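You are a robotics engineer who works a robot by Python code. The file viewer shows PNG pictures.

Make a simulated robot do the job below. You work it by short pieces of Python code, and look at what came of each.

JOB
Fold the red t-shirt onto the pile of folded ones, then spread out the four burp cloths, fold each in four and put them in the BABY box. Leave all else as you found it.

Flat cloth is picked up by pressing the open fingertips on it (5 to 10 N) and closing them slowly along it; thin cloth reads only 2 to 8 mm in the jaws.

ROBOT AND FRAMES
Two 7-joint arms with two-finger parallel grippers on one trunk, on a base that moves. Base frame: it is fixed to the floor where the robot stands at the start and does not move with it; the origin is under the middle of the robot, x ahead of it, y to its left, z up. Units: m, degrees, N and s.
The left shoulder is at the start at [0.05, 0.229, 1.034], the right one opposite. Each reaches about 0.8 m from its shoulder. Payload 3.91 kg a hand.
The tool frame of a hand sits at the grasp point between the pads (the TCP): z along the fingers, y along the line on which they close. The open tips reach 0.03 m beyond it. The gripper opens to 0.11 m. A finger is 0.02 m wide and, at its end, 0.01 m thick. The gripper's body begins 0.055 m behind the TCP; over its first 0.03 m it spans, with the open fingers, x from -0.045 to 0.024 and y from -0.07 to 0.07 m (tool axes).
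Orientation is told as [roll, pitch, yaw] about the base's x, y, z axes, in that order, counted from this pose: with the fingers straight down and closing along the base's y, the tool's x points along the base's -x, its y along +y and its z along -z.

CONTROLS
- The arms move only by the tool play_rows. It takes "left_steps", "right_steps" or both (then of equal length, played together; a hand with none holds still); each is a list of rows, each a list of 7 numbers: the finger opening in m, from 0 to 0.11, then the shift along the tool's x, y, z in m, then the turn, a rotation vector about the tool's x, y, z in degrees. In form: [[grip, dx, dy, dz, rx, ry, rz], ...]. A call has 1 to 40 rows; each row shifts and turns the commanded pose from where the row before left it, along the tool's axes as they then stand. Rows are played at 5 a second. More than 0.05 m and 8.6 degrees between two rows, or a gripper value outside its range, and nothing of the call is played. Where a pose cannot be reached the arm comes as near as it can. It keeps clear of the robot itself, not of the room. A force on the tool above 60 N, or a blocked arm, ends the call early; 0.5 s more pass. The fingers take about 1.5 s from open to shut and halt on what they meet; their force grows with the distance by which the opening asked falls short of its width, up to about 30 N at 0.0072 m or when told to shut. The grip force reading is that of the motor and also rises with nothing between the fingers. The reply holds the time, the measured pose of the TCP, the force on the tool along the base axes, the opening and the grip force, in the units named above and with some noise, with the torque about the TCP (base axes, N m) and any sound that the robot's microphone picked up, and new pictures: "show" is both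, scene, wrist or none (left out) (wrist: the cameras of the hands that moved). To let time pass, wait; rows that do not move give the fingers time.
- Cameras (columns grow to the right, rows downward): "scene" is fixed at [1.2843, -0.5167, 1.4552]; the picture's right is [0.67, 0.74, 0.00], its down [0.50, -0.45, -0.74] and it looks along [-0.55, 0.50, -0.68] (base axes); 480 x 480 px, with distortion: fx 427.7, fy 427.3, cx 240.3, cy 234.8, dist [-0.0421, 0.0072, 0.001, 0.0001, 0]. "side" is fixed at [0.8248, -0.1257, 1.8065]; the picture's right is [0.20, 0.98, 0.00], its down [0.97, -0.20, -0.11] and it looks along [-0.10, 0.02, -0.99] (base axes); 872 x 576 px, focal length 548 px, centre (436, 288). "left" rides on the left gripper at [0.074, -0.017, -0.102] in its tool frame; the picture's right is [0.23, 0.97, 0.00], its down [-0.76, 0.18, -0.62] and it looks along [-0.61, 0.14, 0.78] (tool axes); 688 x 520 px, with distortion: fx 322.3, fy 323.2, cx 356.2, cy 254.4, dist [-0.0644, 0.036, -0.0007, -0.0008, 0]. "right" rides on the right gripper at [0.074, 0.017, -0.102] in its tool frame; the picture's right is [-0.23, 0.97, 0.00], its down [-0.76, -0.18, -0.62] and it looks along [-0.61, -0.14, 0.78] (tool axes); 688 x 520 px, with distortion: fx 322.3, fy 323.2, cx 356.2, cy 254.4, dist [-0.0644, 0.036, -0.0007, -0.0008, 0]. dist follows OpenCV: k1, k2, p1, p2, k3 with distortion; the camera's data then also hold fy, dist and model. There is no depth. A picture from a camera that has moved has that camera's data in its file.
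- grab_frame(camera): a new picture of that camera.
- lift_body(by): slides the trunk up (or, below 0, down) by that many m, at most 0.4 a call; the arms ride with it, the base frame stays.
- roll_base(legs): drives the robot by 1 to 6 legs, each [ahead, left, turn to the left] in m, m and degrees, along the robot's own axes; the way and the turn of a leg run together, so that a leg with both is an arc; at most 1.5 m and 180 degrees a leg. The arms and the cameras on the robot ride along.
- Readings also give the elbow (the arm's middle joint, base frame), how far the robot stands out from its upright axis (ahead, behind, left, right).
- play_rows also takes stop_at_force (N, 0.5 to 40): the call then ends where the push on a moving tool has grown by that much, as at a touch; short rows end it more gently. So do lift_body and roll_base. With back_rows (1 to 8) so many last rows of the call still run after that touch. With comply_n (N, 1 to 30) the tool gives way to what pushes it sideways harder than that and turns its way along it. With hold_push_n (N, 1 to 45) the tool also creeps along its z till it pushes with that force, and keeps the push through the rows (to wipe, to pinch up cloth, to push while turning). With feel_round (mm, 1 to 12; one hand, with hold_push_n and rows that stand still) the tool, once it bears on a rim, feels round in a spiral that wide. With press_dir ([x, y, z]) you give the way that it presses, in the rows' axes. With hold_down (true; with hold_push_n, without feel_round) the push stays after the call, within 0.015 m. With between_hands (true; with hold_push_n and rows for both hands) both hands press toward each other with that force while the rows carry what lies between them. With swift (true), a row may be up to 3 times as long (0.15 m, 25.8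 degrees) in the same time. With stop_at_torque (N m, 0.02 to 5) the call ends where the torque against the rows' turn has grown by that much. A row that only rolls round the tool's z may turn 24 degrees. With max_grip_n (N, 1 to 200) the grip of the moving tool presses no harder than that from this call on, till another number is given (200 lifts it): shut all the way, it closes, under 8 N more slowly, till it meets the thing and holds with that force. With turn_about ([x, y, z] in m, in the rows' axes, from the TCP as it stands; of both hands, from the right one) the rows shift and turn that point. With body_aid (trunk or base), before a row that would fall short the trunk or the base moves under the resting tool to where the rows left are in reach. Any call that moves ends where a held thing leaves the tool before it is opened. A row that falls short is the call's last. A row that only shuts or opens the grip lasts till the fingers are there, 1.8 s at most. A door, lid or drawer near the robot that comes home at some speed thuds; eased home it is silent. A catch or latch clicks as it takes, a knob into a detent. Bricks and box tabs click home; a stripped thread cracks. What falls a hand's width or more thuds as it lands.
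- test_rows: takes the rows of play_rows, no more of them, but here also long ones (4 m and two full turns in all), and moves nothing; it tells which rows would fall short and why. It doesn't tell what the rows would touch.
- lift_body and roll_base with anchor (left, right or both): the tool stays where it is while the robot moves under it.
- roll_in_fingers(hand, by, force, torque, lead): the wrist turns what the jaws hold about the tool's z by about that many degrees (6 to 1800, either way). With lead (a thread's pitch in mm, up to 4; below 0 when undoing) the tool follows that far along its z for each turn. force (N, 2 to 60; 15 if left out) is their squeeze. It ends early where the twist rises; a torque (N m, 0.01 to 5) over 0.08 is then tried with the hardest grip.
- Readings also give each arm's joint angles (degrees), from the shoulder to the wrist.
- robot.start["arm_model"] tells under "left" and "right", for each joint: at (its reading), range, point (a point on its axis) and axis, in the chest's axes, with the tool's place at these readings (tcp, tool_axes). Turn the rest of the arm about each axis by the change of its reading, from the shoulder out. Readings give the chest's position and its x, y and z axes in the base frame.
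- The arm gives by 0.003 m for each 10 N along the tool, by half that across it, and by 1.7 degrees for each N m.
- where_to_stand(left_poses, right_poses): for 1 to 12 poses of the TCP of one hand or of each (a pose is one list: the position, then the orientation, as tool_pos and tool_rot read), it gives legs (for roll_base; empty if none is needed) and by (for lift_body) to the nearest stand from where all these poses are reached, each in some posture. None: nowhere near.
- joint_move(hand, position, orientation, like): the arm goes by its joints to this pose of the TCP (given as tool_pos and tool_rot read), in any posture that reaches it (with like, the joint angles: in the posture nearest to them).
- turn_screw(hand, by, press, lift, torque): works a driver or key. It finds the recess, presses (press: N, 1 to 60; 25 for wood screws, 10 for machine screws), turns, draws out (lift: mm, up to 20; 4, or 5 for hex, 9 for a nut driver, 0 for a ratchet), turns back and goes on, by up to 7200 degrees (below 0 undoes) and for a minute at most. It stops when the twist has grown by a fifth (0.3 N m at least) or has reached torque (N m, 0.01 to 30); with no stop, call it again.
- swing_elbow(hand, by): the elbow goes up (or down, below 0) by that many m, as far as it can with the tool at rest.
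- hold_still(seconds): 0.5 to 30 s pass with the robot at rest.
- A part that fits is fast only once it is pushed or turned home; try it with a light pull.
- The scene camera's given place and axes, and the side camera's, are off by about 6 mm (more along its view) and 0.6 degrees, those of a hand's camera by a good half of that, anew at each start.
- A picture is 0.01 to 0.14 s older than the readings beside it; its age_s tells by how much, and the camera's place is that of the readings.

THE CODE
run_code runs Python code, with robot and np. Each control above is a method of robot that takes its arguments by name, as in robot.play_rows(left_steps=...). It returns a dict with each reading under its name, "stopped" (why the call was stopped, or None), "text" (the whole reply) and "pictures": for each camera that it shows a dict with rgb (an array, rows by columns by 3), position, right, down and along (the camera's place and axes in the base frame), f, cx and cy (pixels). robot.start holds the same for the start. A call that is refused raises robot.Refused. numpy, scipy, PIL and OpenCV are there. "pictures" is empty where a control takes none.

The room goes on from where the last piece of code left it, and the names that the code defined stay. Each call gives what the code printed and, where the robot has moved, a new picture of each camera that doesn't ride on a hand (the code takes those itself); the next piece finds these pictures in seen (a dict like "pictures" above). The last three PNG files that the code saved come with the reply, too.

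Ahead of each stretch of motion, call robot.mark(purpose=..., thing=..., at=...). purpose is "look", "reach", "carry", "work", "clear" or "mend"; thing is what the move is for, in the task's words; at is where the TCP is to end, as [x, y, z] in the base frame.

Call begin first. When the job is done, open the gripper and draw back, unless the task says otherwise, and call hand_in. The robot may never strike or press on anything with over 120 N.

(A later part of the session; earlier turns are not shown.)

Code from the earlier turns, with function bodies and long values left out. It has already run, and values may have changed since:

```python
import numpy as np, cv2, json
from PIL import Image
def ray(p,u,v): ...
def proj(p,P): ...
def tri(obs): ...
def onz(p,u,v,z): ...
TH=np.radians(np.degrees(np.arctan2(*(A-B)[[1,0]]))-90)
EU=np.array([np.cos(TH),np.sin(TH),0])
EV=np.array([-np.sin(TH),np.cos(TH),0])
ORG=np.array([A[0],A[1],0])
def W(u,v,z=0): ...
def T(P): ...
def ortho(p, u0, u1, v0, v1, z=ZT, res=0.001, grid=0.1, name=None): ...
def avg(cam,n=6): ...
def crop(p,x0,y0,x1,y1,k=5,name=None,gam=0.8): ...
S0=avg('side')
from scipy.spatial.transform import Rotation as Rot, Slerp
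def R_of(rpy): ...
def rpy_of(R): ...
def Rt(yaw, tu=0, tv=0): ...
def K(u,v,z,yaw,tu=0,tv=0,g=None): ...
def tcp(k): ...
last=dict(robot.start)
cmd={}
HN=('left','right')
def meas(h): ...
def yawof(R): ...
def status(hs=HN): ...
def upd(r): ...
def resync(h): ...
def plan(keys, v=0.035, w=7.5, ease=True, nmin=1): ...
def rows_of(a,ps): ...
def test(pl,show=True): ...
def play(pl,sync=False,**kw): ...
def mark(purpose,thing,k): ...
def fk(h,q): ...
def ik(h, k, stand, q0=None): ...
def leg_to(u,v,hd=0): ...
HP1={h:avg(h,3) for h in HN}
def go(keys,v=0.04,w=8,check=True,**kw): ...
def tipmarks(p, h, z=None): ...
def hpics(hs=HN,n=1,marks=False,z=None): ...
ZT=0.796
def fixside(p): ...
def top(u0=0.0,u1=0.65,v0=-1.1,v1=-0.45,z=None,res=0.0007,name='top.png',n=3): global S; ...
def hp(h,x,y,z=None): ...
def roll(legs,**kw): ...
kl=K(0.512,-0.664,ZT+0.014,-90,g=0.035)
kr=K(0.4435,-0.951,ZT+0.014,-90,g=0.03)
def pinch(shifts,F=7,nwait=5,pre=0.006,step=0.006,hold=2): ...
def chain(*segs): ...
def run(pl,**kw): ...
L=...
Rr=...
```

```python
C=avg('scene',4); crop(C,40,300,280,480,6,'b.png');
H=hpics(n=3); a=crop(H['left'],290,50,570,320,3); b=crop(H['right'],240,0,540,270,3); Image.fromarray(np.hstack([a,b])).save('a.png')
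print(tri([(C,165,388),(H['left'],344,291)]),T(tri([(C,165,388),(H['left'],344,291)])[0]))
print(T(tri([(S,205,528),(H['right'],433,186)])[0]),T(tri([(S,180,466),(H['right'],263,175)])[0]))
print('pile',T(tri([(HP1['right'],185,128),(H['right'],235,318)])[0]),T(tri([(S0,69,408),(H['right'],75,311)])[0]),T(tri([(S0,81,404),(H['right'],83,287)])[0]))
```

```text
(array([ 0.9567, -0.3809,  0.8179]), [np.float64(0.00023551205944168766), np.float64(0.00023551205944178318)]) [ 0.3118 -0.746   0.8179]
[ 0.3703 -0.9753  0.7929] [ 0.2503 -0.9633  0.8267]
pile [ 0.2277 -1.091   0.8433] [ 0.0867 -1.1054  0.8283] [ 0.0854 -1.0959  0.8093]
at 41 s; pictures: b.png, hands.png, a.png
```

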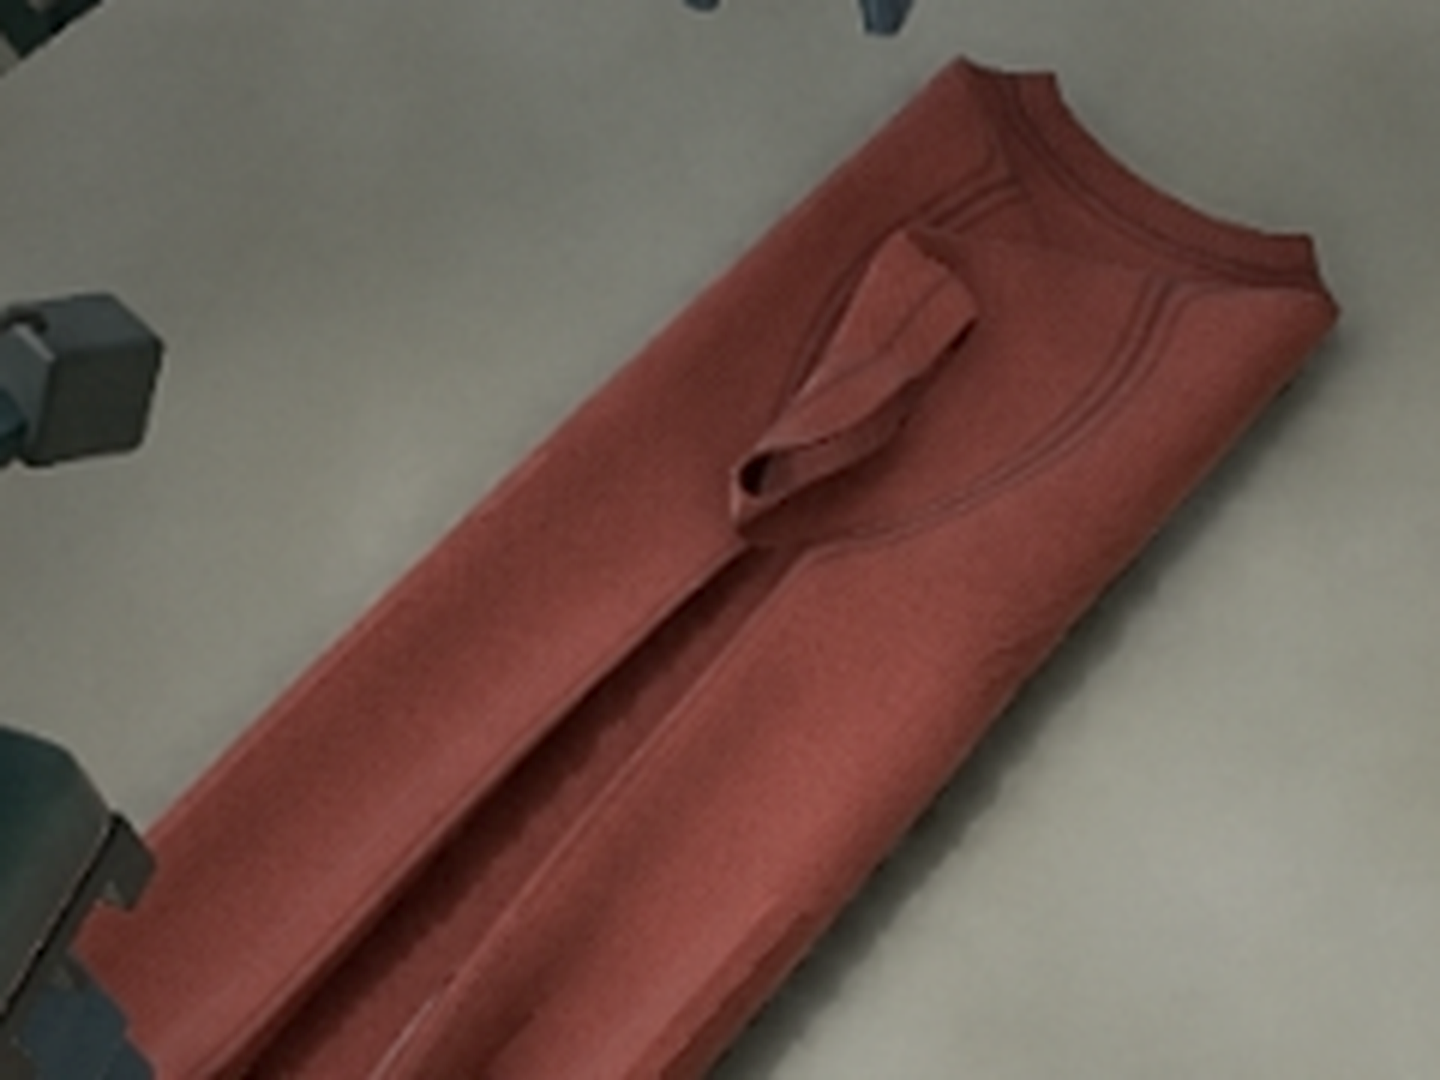

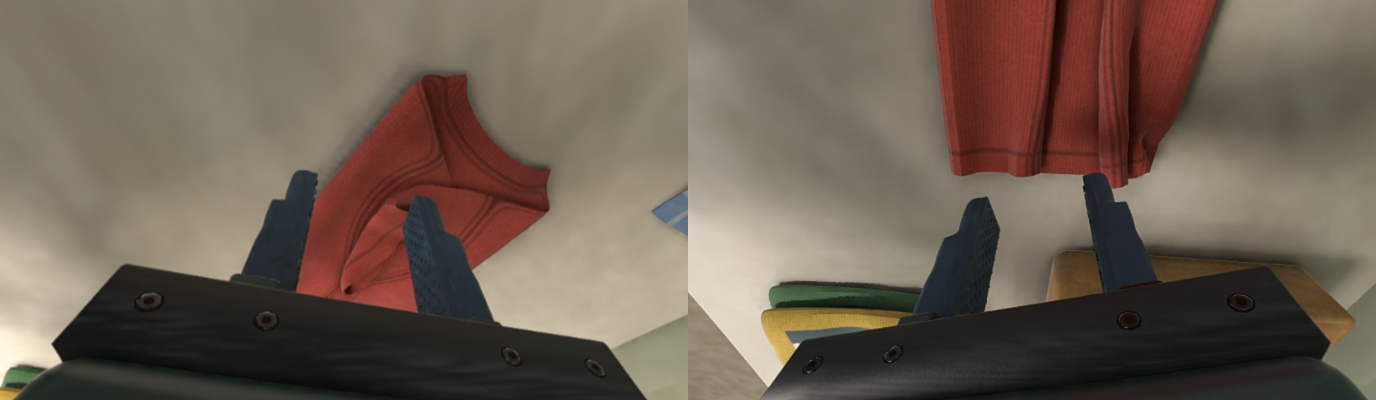

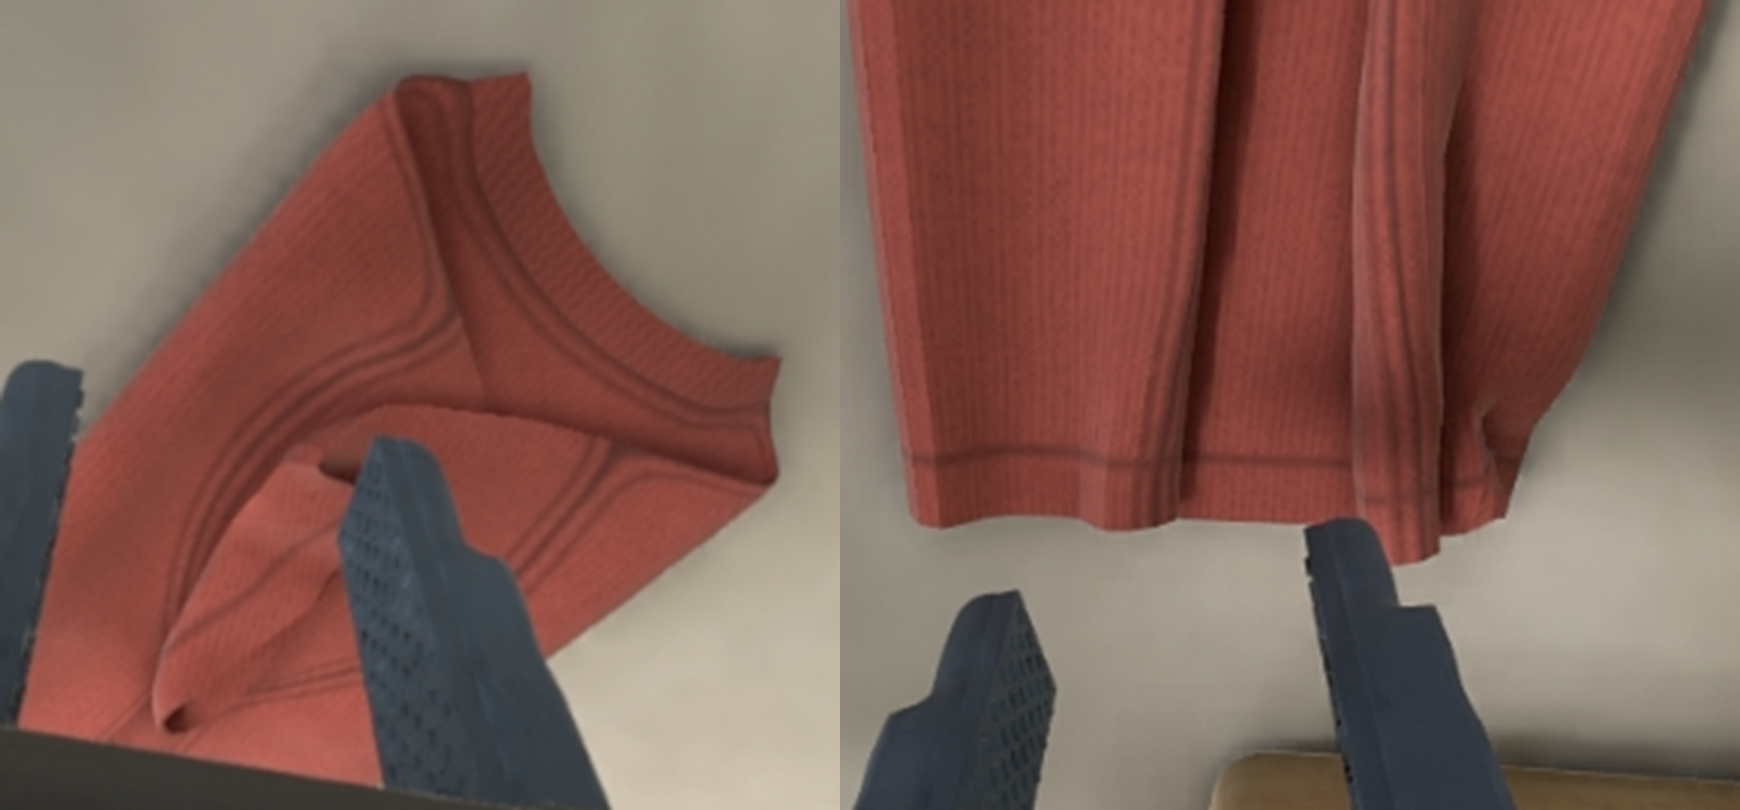

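```python
print('collar pts',hp('left',466,74),hp('left',550,169),'corners',hp('left',424,75,ZT+.008),hp('left',549,209,ZT+.008),'flap',hp('left',442,158,ZT+.008),hp('left',452,187,ZT+.008))
print('hem',hp('right',263,175),hp('right',460,172),hp('right',380,175))
def stand_now():
    c=T(last['chest position']); ax=np.array(last['chest axes']); 
    return np.array([c[0],c[1],c[2],np.degrees(np.arctan2(ax[0][1],ax[0][0])-TH)])
def emu(k,st):
    # pose that stands to the present robot as k would to a robot at st
    s0=stand_now(); Rz=Rot.from_euler('z',s0[3]-(st[3] if len(st)>3 else 0),degrees=True).as_matrix()
    return dict(tip=W(*s0[:3])+Rz@(k['tip']-W(*st[:3])),R=Rz@k['R'],g=k['g'])
def etest(keys,st,v=0.12,w=24):
    pl=plan({h:[emu(k,st) for k in ks] for h,ks in keys.items()},v,w,ease=False)
    print(st,len(next(iter(pl.values()))),test(pl,False)['text'][:600])
kL=K(0.366,-0.592,ZT+.003,-180,-7,4,g=0.025); kR=K(0.270,-0.592,ZT+.003,0,7,4,g=0.025)
eL=K(0.366,-0.935,ZT+.025,-180,-7,15,g=0.0); eR=K(0.270,-0.935,ZT+.025,0,7,15,g=0.0)
for st in [(-0.12,-0.82,1.134,0),(-0.12,-0.76,1.134,0),(-0.12,-0.72,1.134,0),(-0.12,-0.88,1.134,0)]:
    print(st)
    for h,k in [('left',kL),('right',kR),('left',eL),('right',eR)]:
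        q,ep,er,el=ik(h,k,st,q0=[90,20,-108,90,90,-75,-90] if h=='left' else [90,10,-108,90,-90,75,-100]); print(' ',h,np.round(T(k['tip']),2),np.round(q),round(ep,1),round(er,1),np.round(el,2))
for st in [(-0.12,-0.82,1.134,0),(-0.12,-0.76,1.134,0),(-0.12,-0.72,1.134,0)]:
    etest({'left':[K(0.366,-0.56,ZT+.09,-150,-7,4),kL],'right':[K(0.27,-0.75,ZT+.09,-10,7,4),kR]},st)
```

```text
collar pts [ 0.2706 -0.5668  0.799 ] [ 0.37   -0.5683  0.799 ] corners [ 0.2493 -0.583   0.804 ] [ 0.3969 -0.5876  0.804 ] flap [ 0.2963 -0.6118  0.804 ] [ 0.3191 -0.6225  0.804 ]
hem [ 0.2443 -0.9795  0.799 ] [ 0.3859 -0.9627  0.799 ] [ 0.3276 -0.9713  0.799 ]
(-0.12, -0.82, 1.134, 0)
  left [ 0.37 -0.59  0.8 ] [  89.   38. -110.   85.   93.  -77. -134.] 0.0 0.0 [ 0.19 -0.42  1.12]
  right [ 0.27 -0.59  0.8 ] [  69.  -21.  -90.   63. -117.   81.  -95.] 7.1 2.6 [ 0.19 -0.92  1.03]
  left [ 0.37 -0.94  0.82] [  78.  -21.  -90.   38.   78.  -95. -121.] 14.1 5.2 [ 0.21 -0.72  1.07]
  right [ 0.27 -0.94  0.82] [  89.   47. -110.  121. -105.   57. -103.] 0.0 0.0 [ 0.15 -1.26  1.12]
(-0.12, -0.76, 1.134, 0)
  left [ 0.37 -0.59  0.8 ] [  88.   30. -109.   83.   94.  -78. -128.] 0.0 0.0 [ 0.21 -0.39  1.12]
  right [ 0.27 -0.59  0.8 ] [  85.  -14. -107.   75.  -98.   69.  -87.] 0.0 0.0 [ 0.22 -0.89  1.1 ]
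  left [ 0.37 -0.94  0.82] [  78.  -21.  -90.   43.   78.  -88. -116.] 36.9 13.6 [ 0.21 -0.66  1.07]
  right [ 0.27 -0.94  0.82] [  90.   58. -111.  122. -102.   56. -114.] 0.0 0.0 [ 0.11 -1.24  1.13]
(-0.12, -0.72, 1.134, 0)
  left [ 0.37 -0.59  0.8 ] [  87.   24. -108.   81.   94.  -78. -124.] 0.0 0.0 [ 0.22 -0.38  1.11]
  right [ 0.27 -0.59  0.8 ] [  86.   -7. -108.   85. -100.   69.  -85.] 0.0 0.0 [ 0.23 -0.89  1.11]
  left [ 0.37 -0.94  0.82] [  78.  -21.  -90.   46.   78.  -82. -113.] 53.1 19.3 [ 0.21 -0.62  1.07]
  right [ 0.27 -0.94  0.82] [  90.   65. -111.  122.  -99.   56. -123.] 0.0 0.0 [ 0.08 -1.22  1.13]
(-0.12, -0.88, 1.134, 0)
  left [ 0.37 -0.59  0.8 ] [  89.   45. -111.   84.   93.  -77. -141.] 0.0 0.0 [ 0.16 -0.45  1.12]
  right [ 0.27 -0.59  0.8 ] [  68.  -21.  -90.   64. -119.   71.  -94.] 35.5 12.3 [ 0.19 -0.98  1.03]
  left [ 0.37 -0.94  0.82] [  85.  -16. -106.   42.   96.  -93. -122.] 0.0 0.0 [ 0.22 -0.75  1.1 ]
  right [ 0.27 -0.94  0.82] [  88.   36. -108.  118. -107.   59.  -94.] 0.0 0.0 [ 0.19 -1.28  1.12]
(-0.12, -0.82, 1.134, 0) 6 right hand would fall short: row 6 (row 6: joint 2 at its end (1 is at the shoulder); short by 0.005 m and 0.0 degrees; no clear posture reaches the last pose from here; it does with the base -0.071 m ahead and 0.071 to the left; with body_aid the robot looks for a place from which the rows are in reach)
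(-0.12, -0.76, 1.134, 0) 6 every row is in reach
(-0.12, -0.72, 1.134, 0) 6 every row is in reach
at 41 s; pictures: scene, side
```

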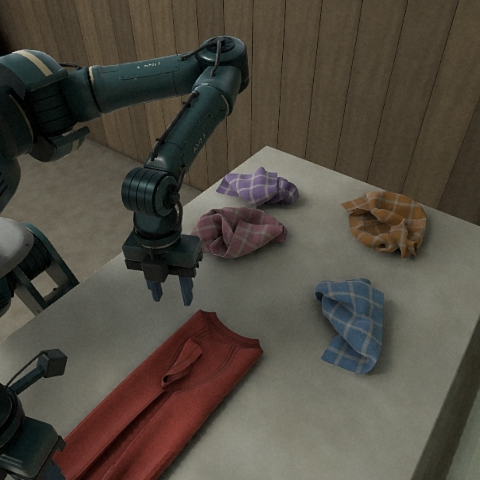

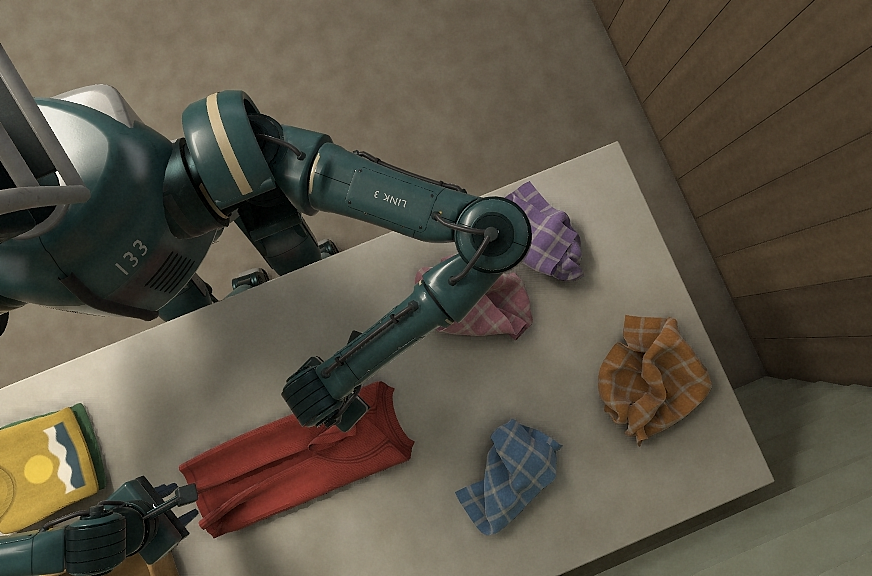

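```python
kL=K(0.374,-0.5955,ZT+.018,-180,-6,-3,g=0.027); kR=K(0.267,-0.5945,ZT+.018,0,6,-3,g=0.027)
mark('reach','red t-shirt',kL)
roll([[-0.01,0.08,0]])
go({'left':[K(0.36,-0.57,ZT+.085,-140,-4,-2,g=0.03),K(0.374,-0.592,ZT+.05,-177,-6,-3,g=0.027),kL],
    'right':[K(0.265,-0.72,ZT+.085,-20,4,-2,g=0.03),K(0.265,-0.61,ZT+.05,0,6,-3,g=0.027),kR]},v=0.04)
status(); H=hpics(marks=True,z=ZT+0.004)
```

```text
left tip [ 0.3741 -0.5948  0.8141] yaw 180 dir [-0.11 -0.05 -0.99] err mm [0.  0.7 0.1] F [0.3, 0.3, 0.2] gap 0.0258 gf 0.1 q [86.7, 29.3, -103.8, 79.3, 96.9, -76.2, -131.9] elb [ 0.2  -0.37  1.11]
right tip [ 0.267  -0.5941  0.8133] yaw 0 dir [ 0.11 -0.06 -0.99] err mm [-0.1  0.4 -0.7] F [-0.7, -0.2, -0.2] gap 0.0262 gf 0.0 q [89.9, -15.8, -109.8, 72.8, -90.4, 74.3, -90.1] elb [ 0.21 -0.86  1.13]
t 46.9 stopped None chest [-0.1304 -0.7395  1.1343]
at 47 s; pictures: scene, side, hands.png
```

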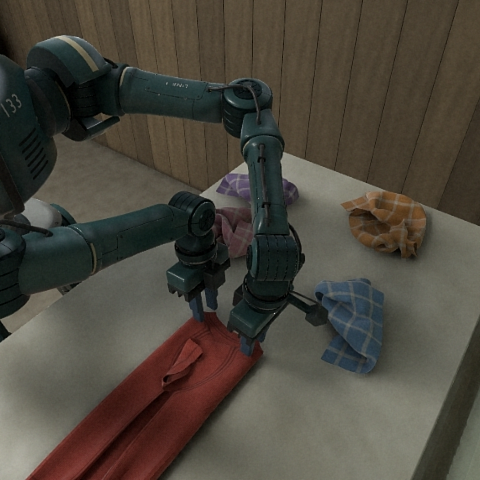

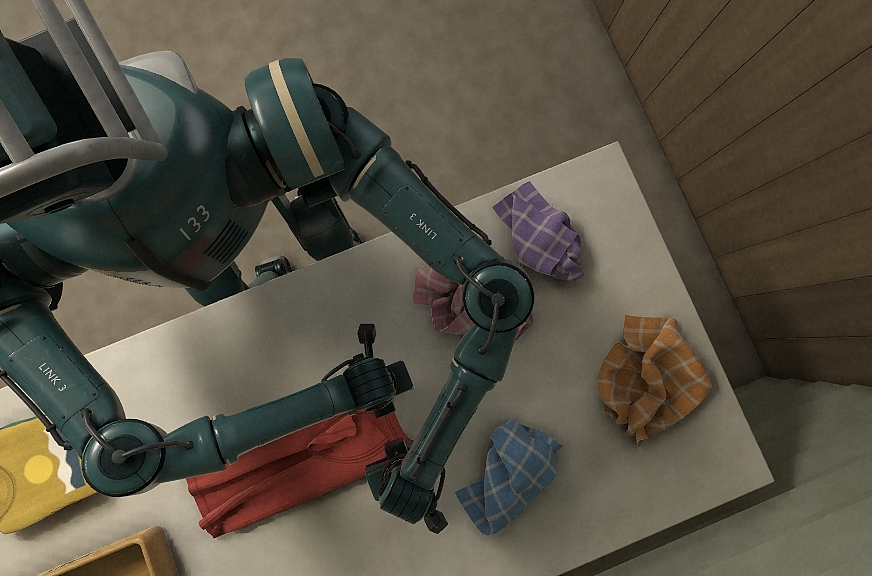

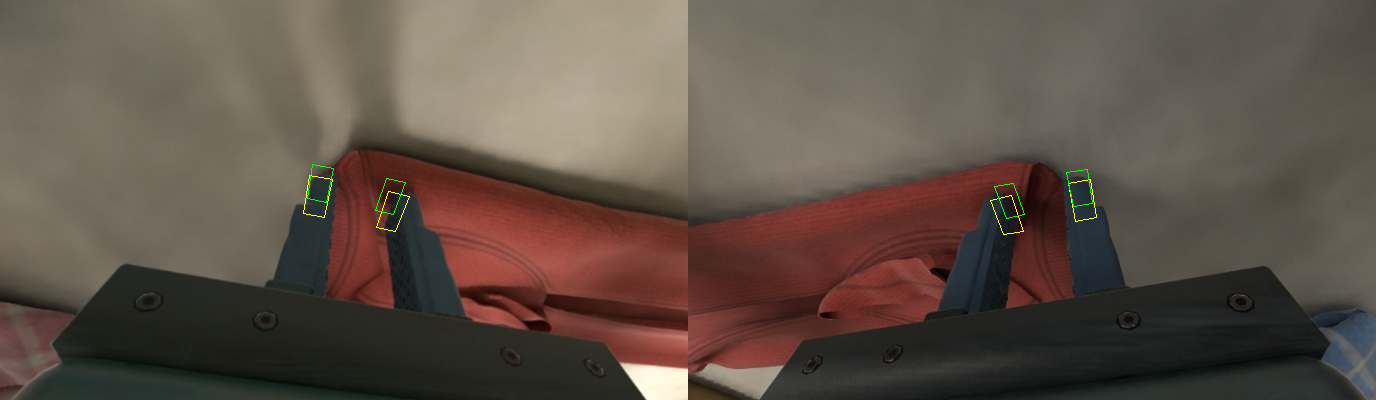

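```python
kL=K(0.372,-0.599,ZT+.010,-180,-3,-3,g=0.027); kR=K(0.268,-0.598,ZT+.010,0,3,-3,g=0.027)
mark('work','red t-shirt',kL)
go({'left':[kL],'right':[kR]},v=0.01,w=3)
pinch({'left':1,'right':-1},pre=0.002,nwait=4,step=0.0046); status(); H=hpics()
```

```text
left tip [ 0.3722 -0.61    0.8001] yaw 180 dir [-0.05 -0.05 -1.  ] err mm [-0.   0.2  2.5] F [-0.5, 0.8, 8.2] gap 0.0046 gf 6.0 q [85.2, 28.8, -104.1, 82.1, 92.2, -72.3, -127.3] elb [ 0.2  -0.38  1.11]
right tip [ 0.2679 -0.6082  0.8028] yaw 0 dir [ 0.05 -0.05 -1.  ] err mm [-0.1  0.1  1.7] F [-0.2, 0.1, 5.7] gap 0.0023 gf 4.3 q [88.2, -13.2, -109.8, 73.0, -89.2, 73.7, -93.1] elb [ 0.22 -0.88  1.12]
t 55.4 stopped None chest [-0.1316 -0.7397  1.1342]
at 55 s; pictures: scene, side, hands.png
```

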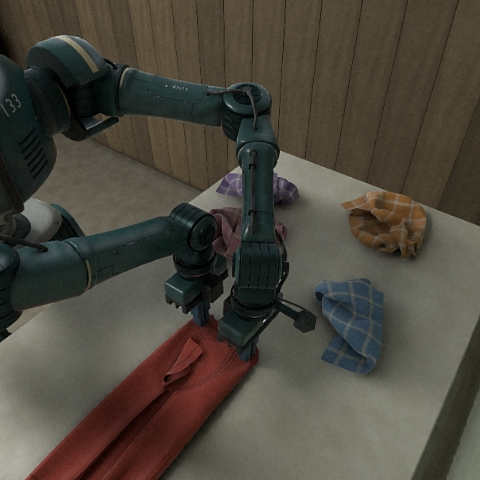

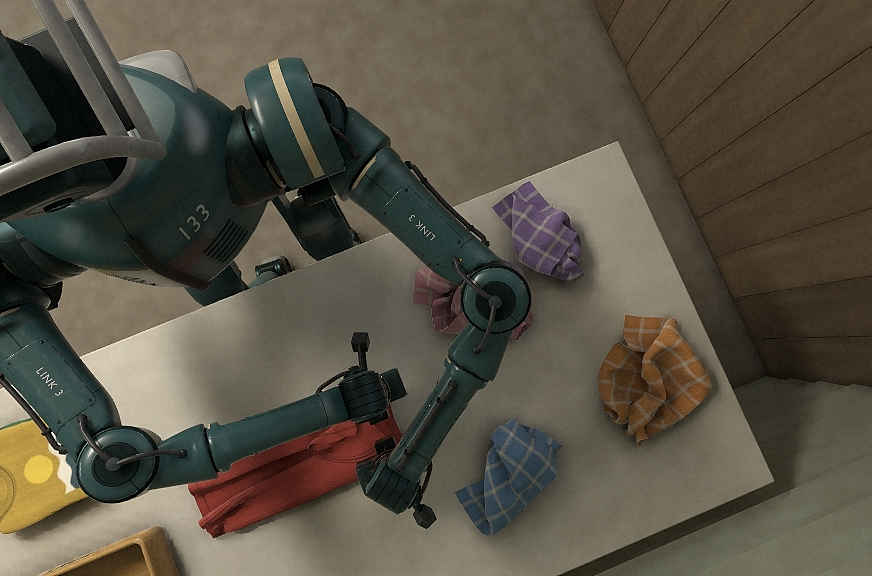

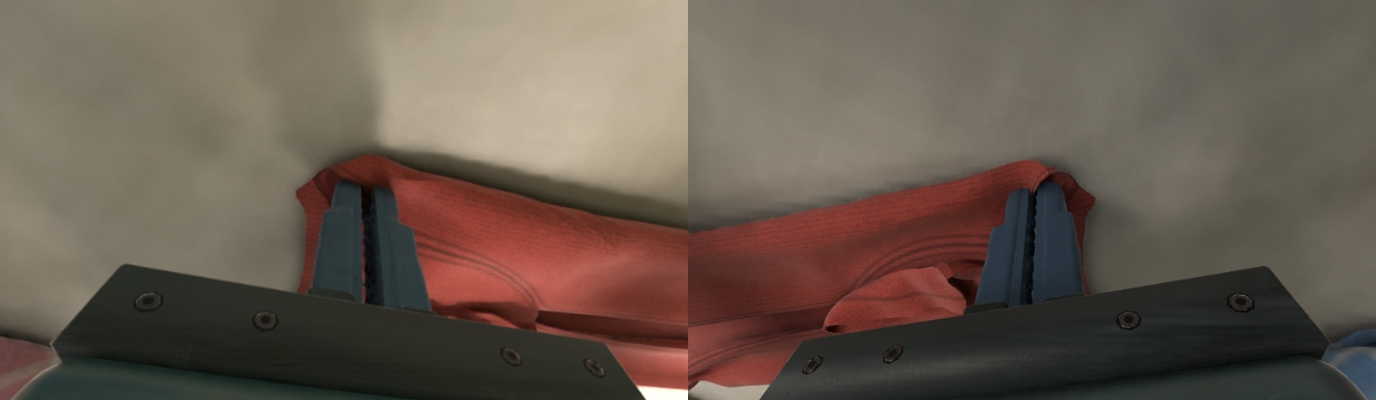

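```python
H=hpics(n=2); a=crop(H['left'],280,130,460,290,4); b=crop(H['right'],250,130,430,290,4); Image.fromarray(np.hstack([a,b])).save('a.png')
mark('work','red t-shirt',K(0.372,-0.64,0.84,-180))
go({'left':[K(0.372,-0.615,0.82,-180,-3,-3),K(0.372,-0.64,0.845,-180,-3,0)],'right':[K(0.268,-0.614,0.822,0,3,-3),K(0.268,-0.639,0.846,0,3,0)]},v=0.015,w=3)
status(); H=hpics(); C=avg('scene',3); crop(C,120,260,320,420,6,'b.png');
```

```text
left tip [ 0.3709 -0.64    0.8445] yaw -180 dir [-0.05 -0.   -1.  ] err mm [-1.  -0.2 -0.5] F [0.5, 0.0, 0.1] gap 0.0019 gf 29.9 q [89.4, 24.0, -102.1, 82.2, 93.7, -79.2, -122.4] elb [ 0.21 -0.4   1.13]
right tip [ 0.2679 -0.6397  0.8448] yaw -0 dir [ 0.05  0.   -1.  ] err mm [ 0.1 -0.7 -1.2] F [-0.1, 0.1, 0.1] gap 0.0023 gf 3.5 q [93.4, -3.8, -106.4, 85.5, -88.3, 73.5, -90.8] elb [ 0.23 -0.93  1.15]
t 56.9 stopped None chest [-0.1307 -0.7393  1.1343]
at 57 s; pictures: scene, side, a.png, hands.png, b.png
```

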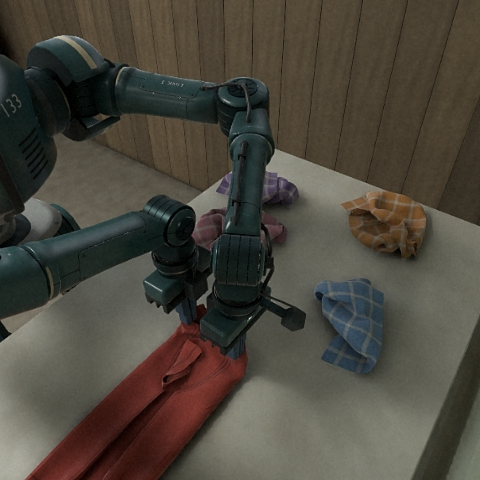

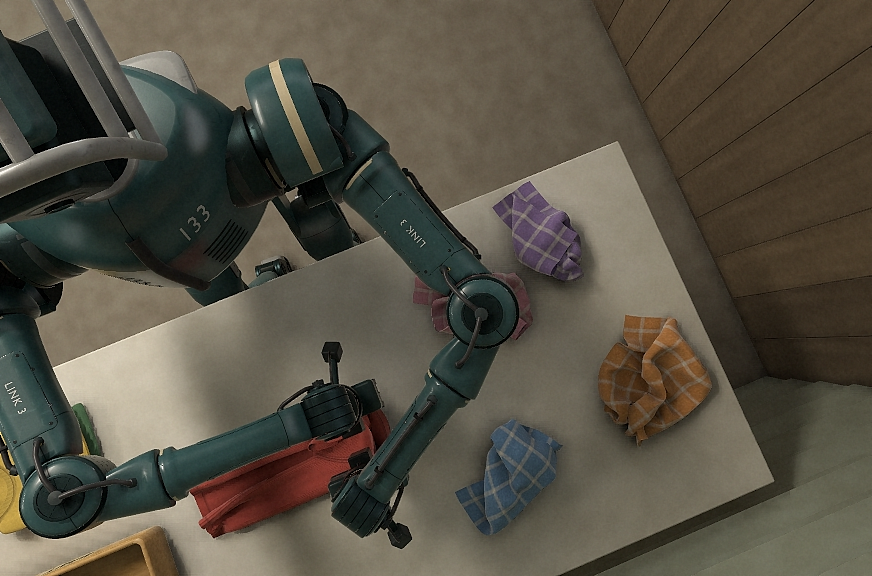

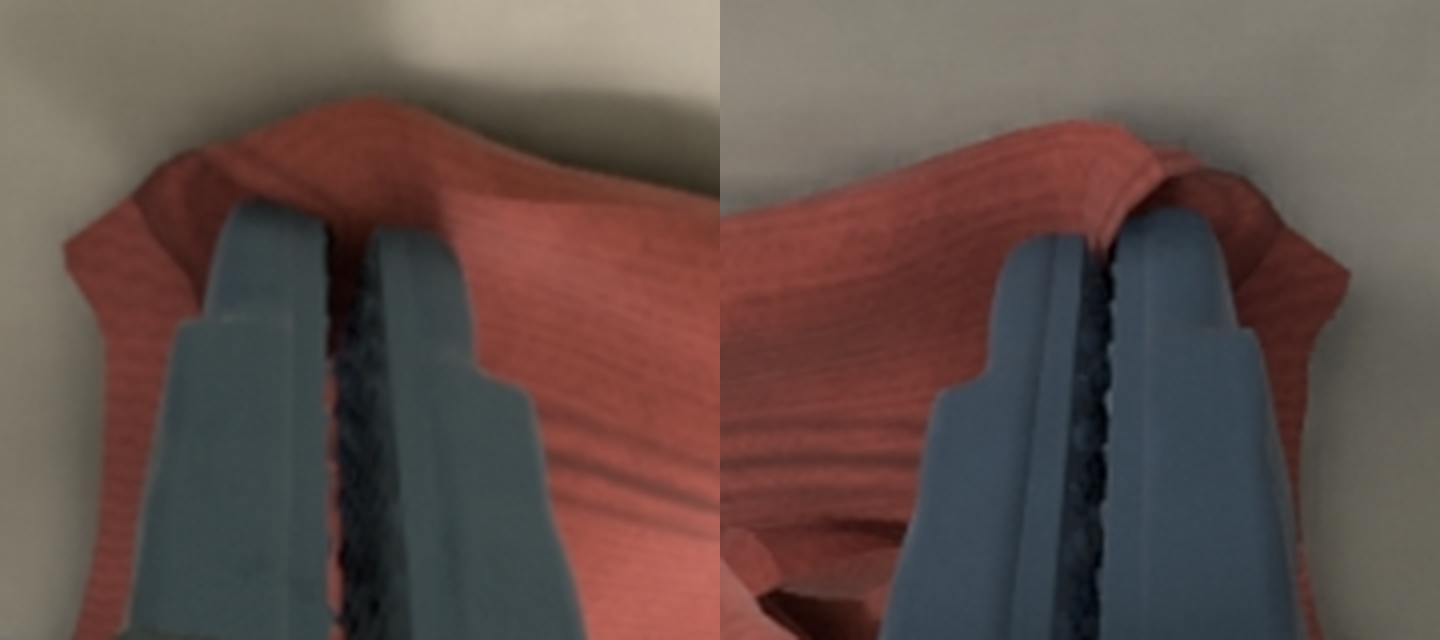

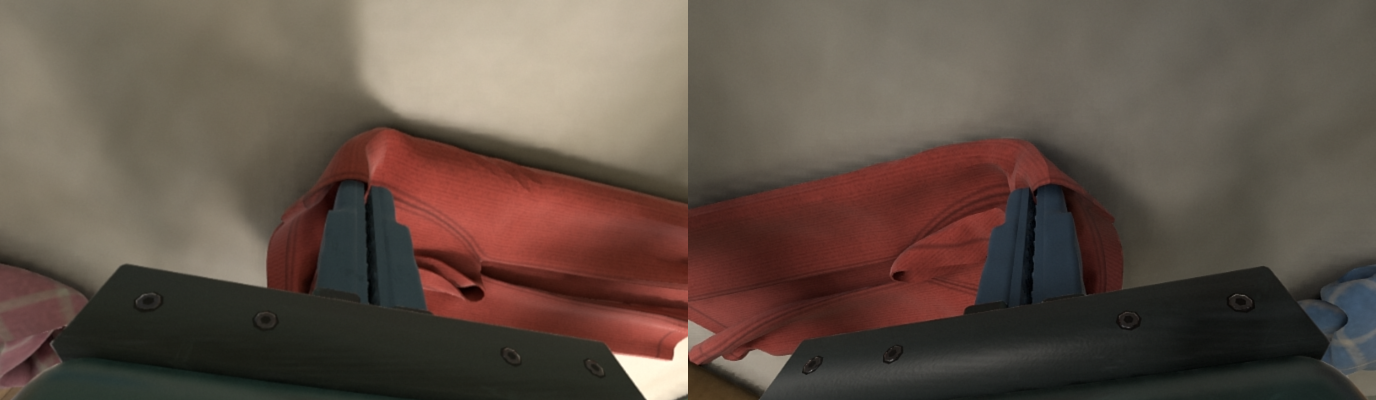

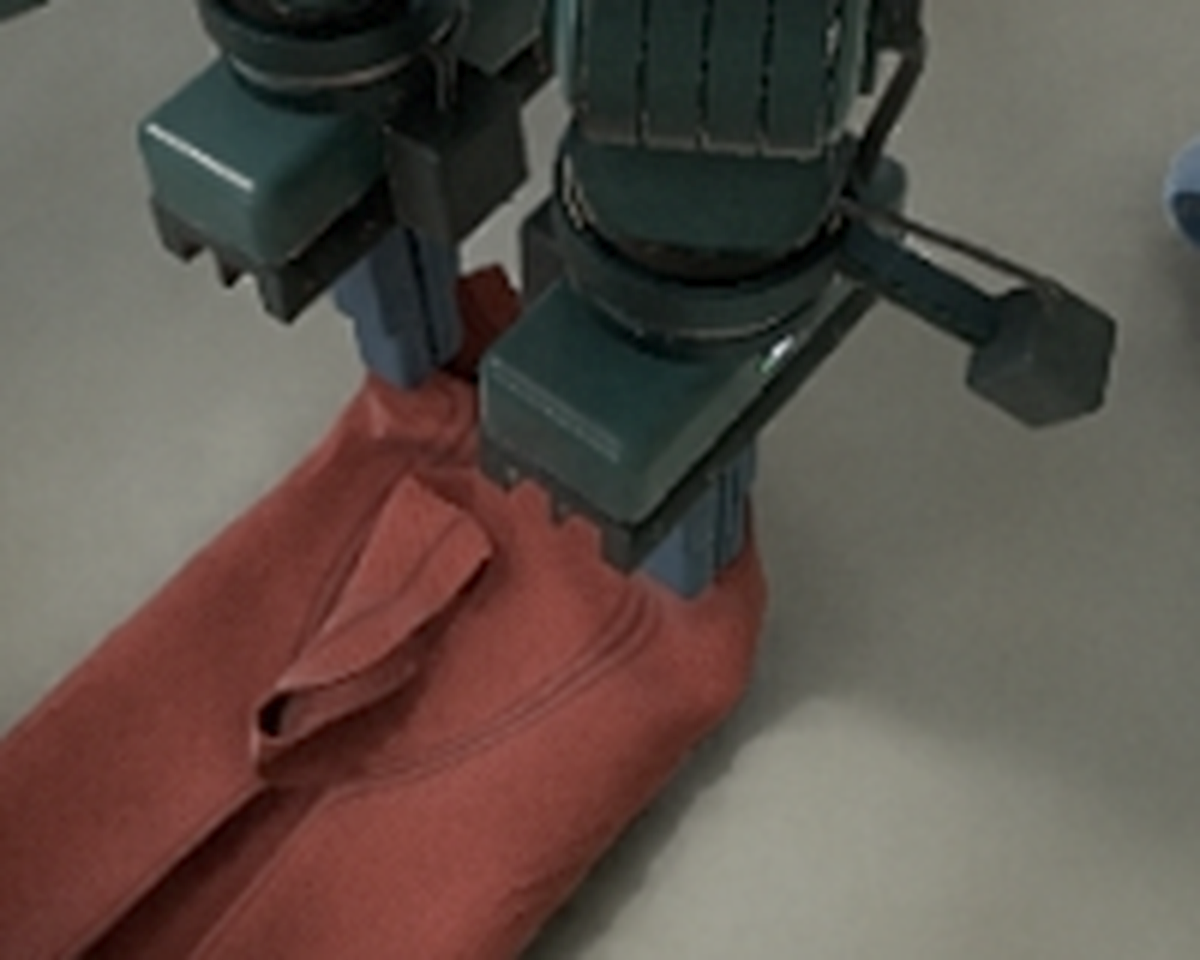

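```python
BOX=(0.331,0.58,-1.347,-1.038,0.859)
def hand_pts(k):
    g=k['g'] or 0; P=[]
    for zz in (-0.085,-0.10,-0.115,-0.135):
        for x in (-0.045,-0.01,0.024):
            for y in np.linspace(-0.07,0.07,7): P.append([x,y,zz])
    for zz in np.linspace(-0.085,0,8):
        for x in (-.01,.01):
            for y in (-g/2-0.01-(0.006 if zz<-0.03 else 0),g/2+0.01+(0.006 if zz<-0.03 else 0)): P.append([x,y,zz])
    for x in (0.06,0.095):
        for y in (-0.035,0.035):
            for zz in (-0.115,-0.155): P.append([x,y,zz])
    Q=k['tip']+np.array(P)@k['R'].T-ORG
    return np.c_[Q@EU,Q@EV,Q[:,2]]
def boxdist(Q):
    u0,u1,v0,v1,zt=BOX; d=1
    for a0,a1,b0,b1 in [(u0,u0+.012,v0,v1),(u1-.012,u1,v0,v1),(u0,u1,v0,v0+.012),(u0,u1,v1-.012,v1)]:
        e=np.c_[np.maximum(0,np.maximum(a0-Q[:,0],Q[:,0]-a1)),np.maximum(0,np.maximum(b0-Q[:,1],Q[:,1]-b1)),np.maximum(0,Q[:,2]-zt)]
        d=min(d,np.linalg.norm(e,axis=1).min())
    return d
def clear(pl):
    return {h:(round(min(boxdist(hand_pts(k)) for k in p),3),round(min(hand_pts(k)[:84,2].min() for k in p)-ZT,3)) for h,p in pl.items()}
def both(v,z,tv,g=None,uL=0.372,uR=0.268): return K(uL,v,z,-180,-3,tv,g),K(uR,v,z,0,3,tv,g)
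def pair(ks): return {'left':[k[0] for k in ks],'right':[k[1] for k in ks]}
mark('work','red t-shirt',both(-0.93,0.826,25)[0])
go(pair([both(-0.675,0.872,10)]),v=0.02,w=5)
roll([[0,-0.205,0]]); status(); H=hpics()
```

```text
left tip [ 0.3721 -0.8789  0.8709] yaw -180 dir [-0.05  0.17 -0.98] err mm [0. 0. 0.] F [0.4, -0.1, 0.0] gap 0.0019 gf 30.1 q [94.3, 12.1, -104.8, 75.3, 95.4, -87.7, -117.9] elb [ 0.23 -0.67  1.15]
right tip [ 0.2688 -0.8796  0.8705] yaw -0 dir [ 0.05  0.17 -0.98] err mm [0. 0. 0.] F [0.4, -0.1, 0.2] gap 0.0023 gf 3.6 q [95.0, 10.5, -103.3, 99.5, -90.0, 67.1, -90.9] elb [ 0.23 -1.21  1.15]
t 60.9 stopped None chest [-0.1302 -0.9433  1.131 ]
at 61 s; pictures: scene, side, hands.png
```

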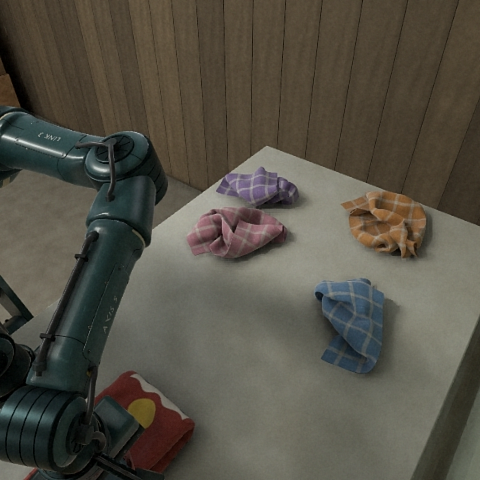

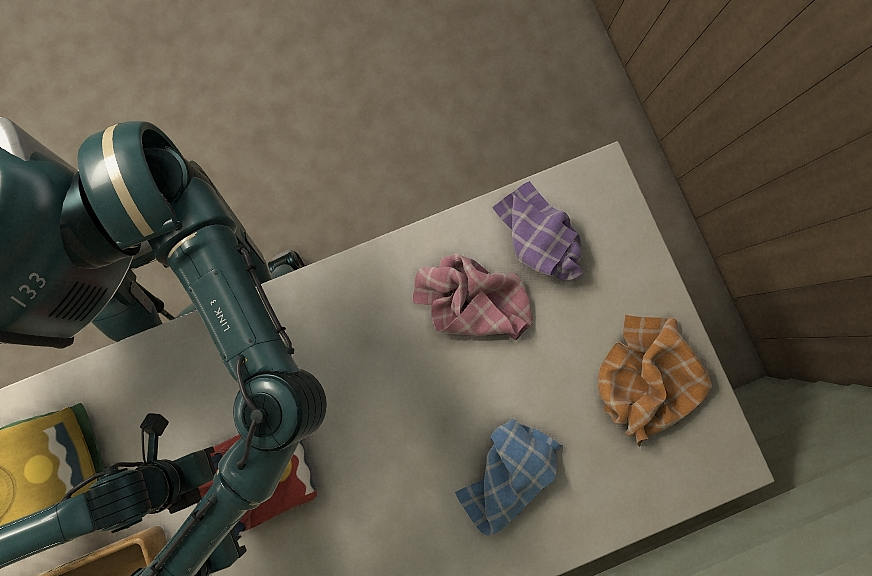

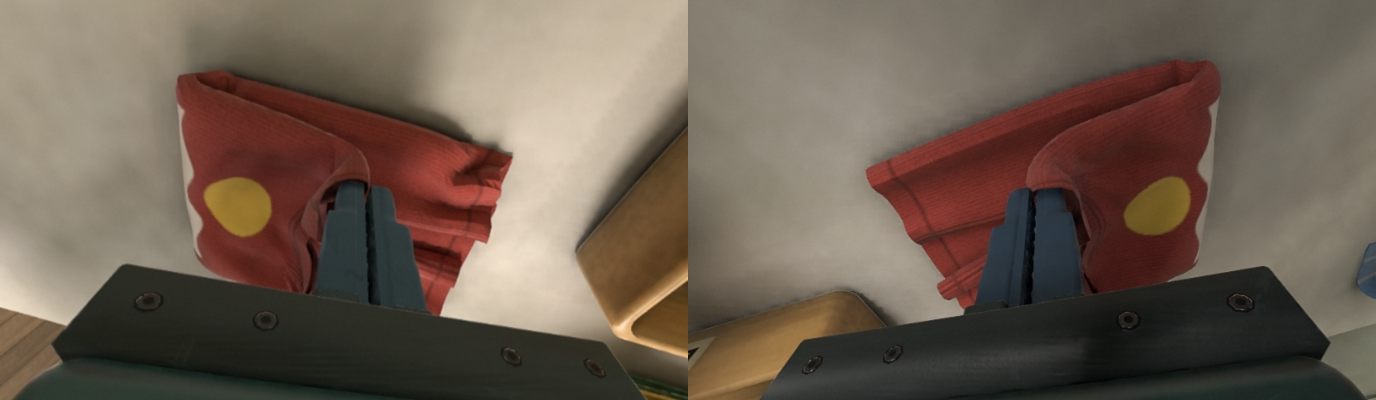

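```python
print('fold',hp('left',178,78,ZT+.02),hp('right',530,70,ZT+.02),'hem',hp('left',513,153,ZT+.005),hp('right',178,170,ZT+.008))
print('box',T(tri([(H['left'],622,330),(S0,137,541),(HP1['right'],264,208)])[0]))
pl=plan(pair([both(-0.912,0.852,18),both(-0.936,0.826,25)]),v=0.018,w=5); print(clear(pl)); run(pl)
status(); H=hpics()
```

```text
fold [ 0.3858 -0.7581  0.816 ] [ 0.2483 -0.7613  0.816 ] hem [ 0.3952 -0.9592  0.801 ] [ 0.2492 -0.974   0.804 ]
box [ 0.3372 -1.0488  0.8587]
{'left': (np.float64(0.013), np.float64(0.076)), 'right': (np.float64(0.027), np.float64(0.076))}
left tip [ 0.3715 -0.9372  0.8258] yaw -179 dir [-0.05  0.42 -0.91] err mm [-0.2 -1.3 -0.2] F [-0.1, -0.1, 0.3] gap 0.0015 gf 30.0 q [87.3, -11.0, -110.8, 49.9, 91.5, -96.0, -119.4] elb [ 0.22 -0.79  1.11]
right tip [ 0.2681 -0.9366  0.8266] yaw -1 dir [ 0.05  0.42 -0.91] err mm [ 0.2 -0.6  0.6] F [0.6, -0.1, 0.9] gap 0.0023 gf 3.3 q [86.0, 30.4, -105.3, 110.4, -98.6, 49.9, -98.6] elb [ 0.2  -1.31  1.11]
t 62.7 stopped None chest [-0.1302 -0.9438  1.131 ]
at 63 s; pictures: scene, side, hands.png
```

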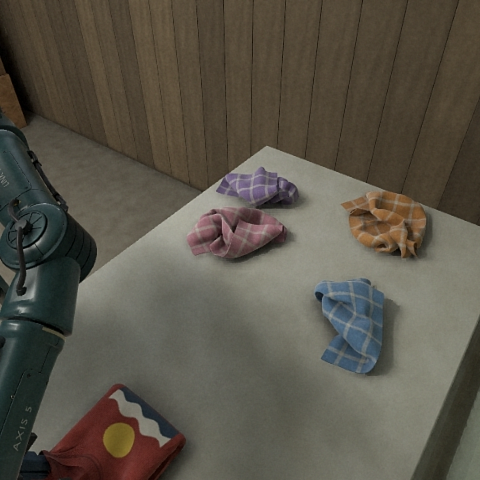

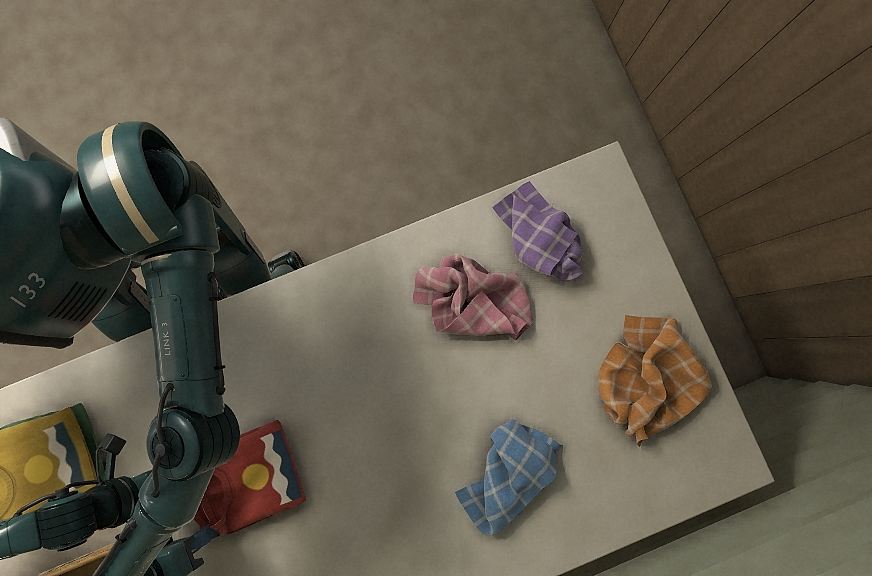

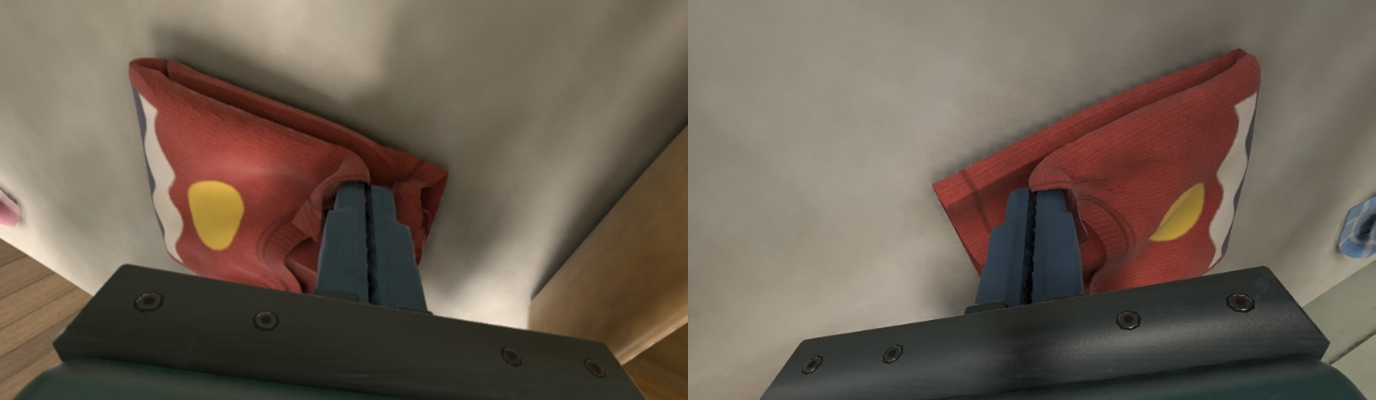

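```python
mark('clear','red t-shirt',both(-0.975,0.86,5)[0])
pl=chain((pair([both(-0.942,0.826,23,0.016)]),0.003,2,False),(pair([both(-0.965,0.834,15,0.018),both(-0.978,0.862,5,0.035)]),0.012,4,True)); print(clear(pl)); run(pl)
status(); H=hpics(n=2); top(0.1,0.5,-1.05,-0.7,res=0.0005);
```

```text
{'left': (np.float64(0.015), np.float64(0.078)), 'right': (np.float64(0.028), np.float64(0.078))}
left tip [ 0.3717 -0.9787  0.862 ] yaw -180 dir [-0.05  0.09 -0.99] err mm [-0.1 -0.8 -0. ] F [0.3, 0.0, -0.1] gap 0.0357 gf 0.0 q [90.3, -2.1, -101.2, 60.8, 96.0, -86.4, -117.5] elb [ 0.23 -0.75  1.13]
right tip [ 0.2681 -0.9792  0.8623] yaw -0 dir [ 0.05  0.08 -1.  ] err mm [ 0.3 -1.1  0.3] F [0.0, 0.0, 0.3] gap 0.0357 gf 0.0 q [96.3, 24.6, -106.4, 109.9, -91.8, 70.0, -94.8] elb [ 0.21 -1.28  1.16]
t 65.0 stopped None chest [-0.1304 -0.9438  1.1321]
at 65 s; pictures: scene, side, hands.png, top.png
```

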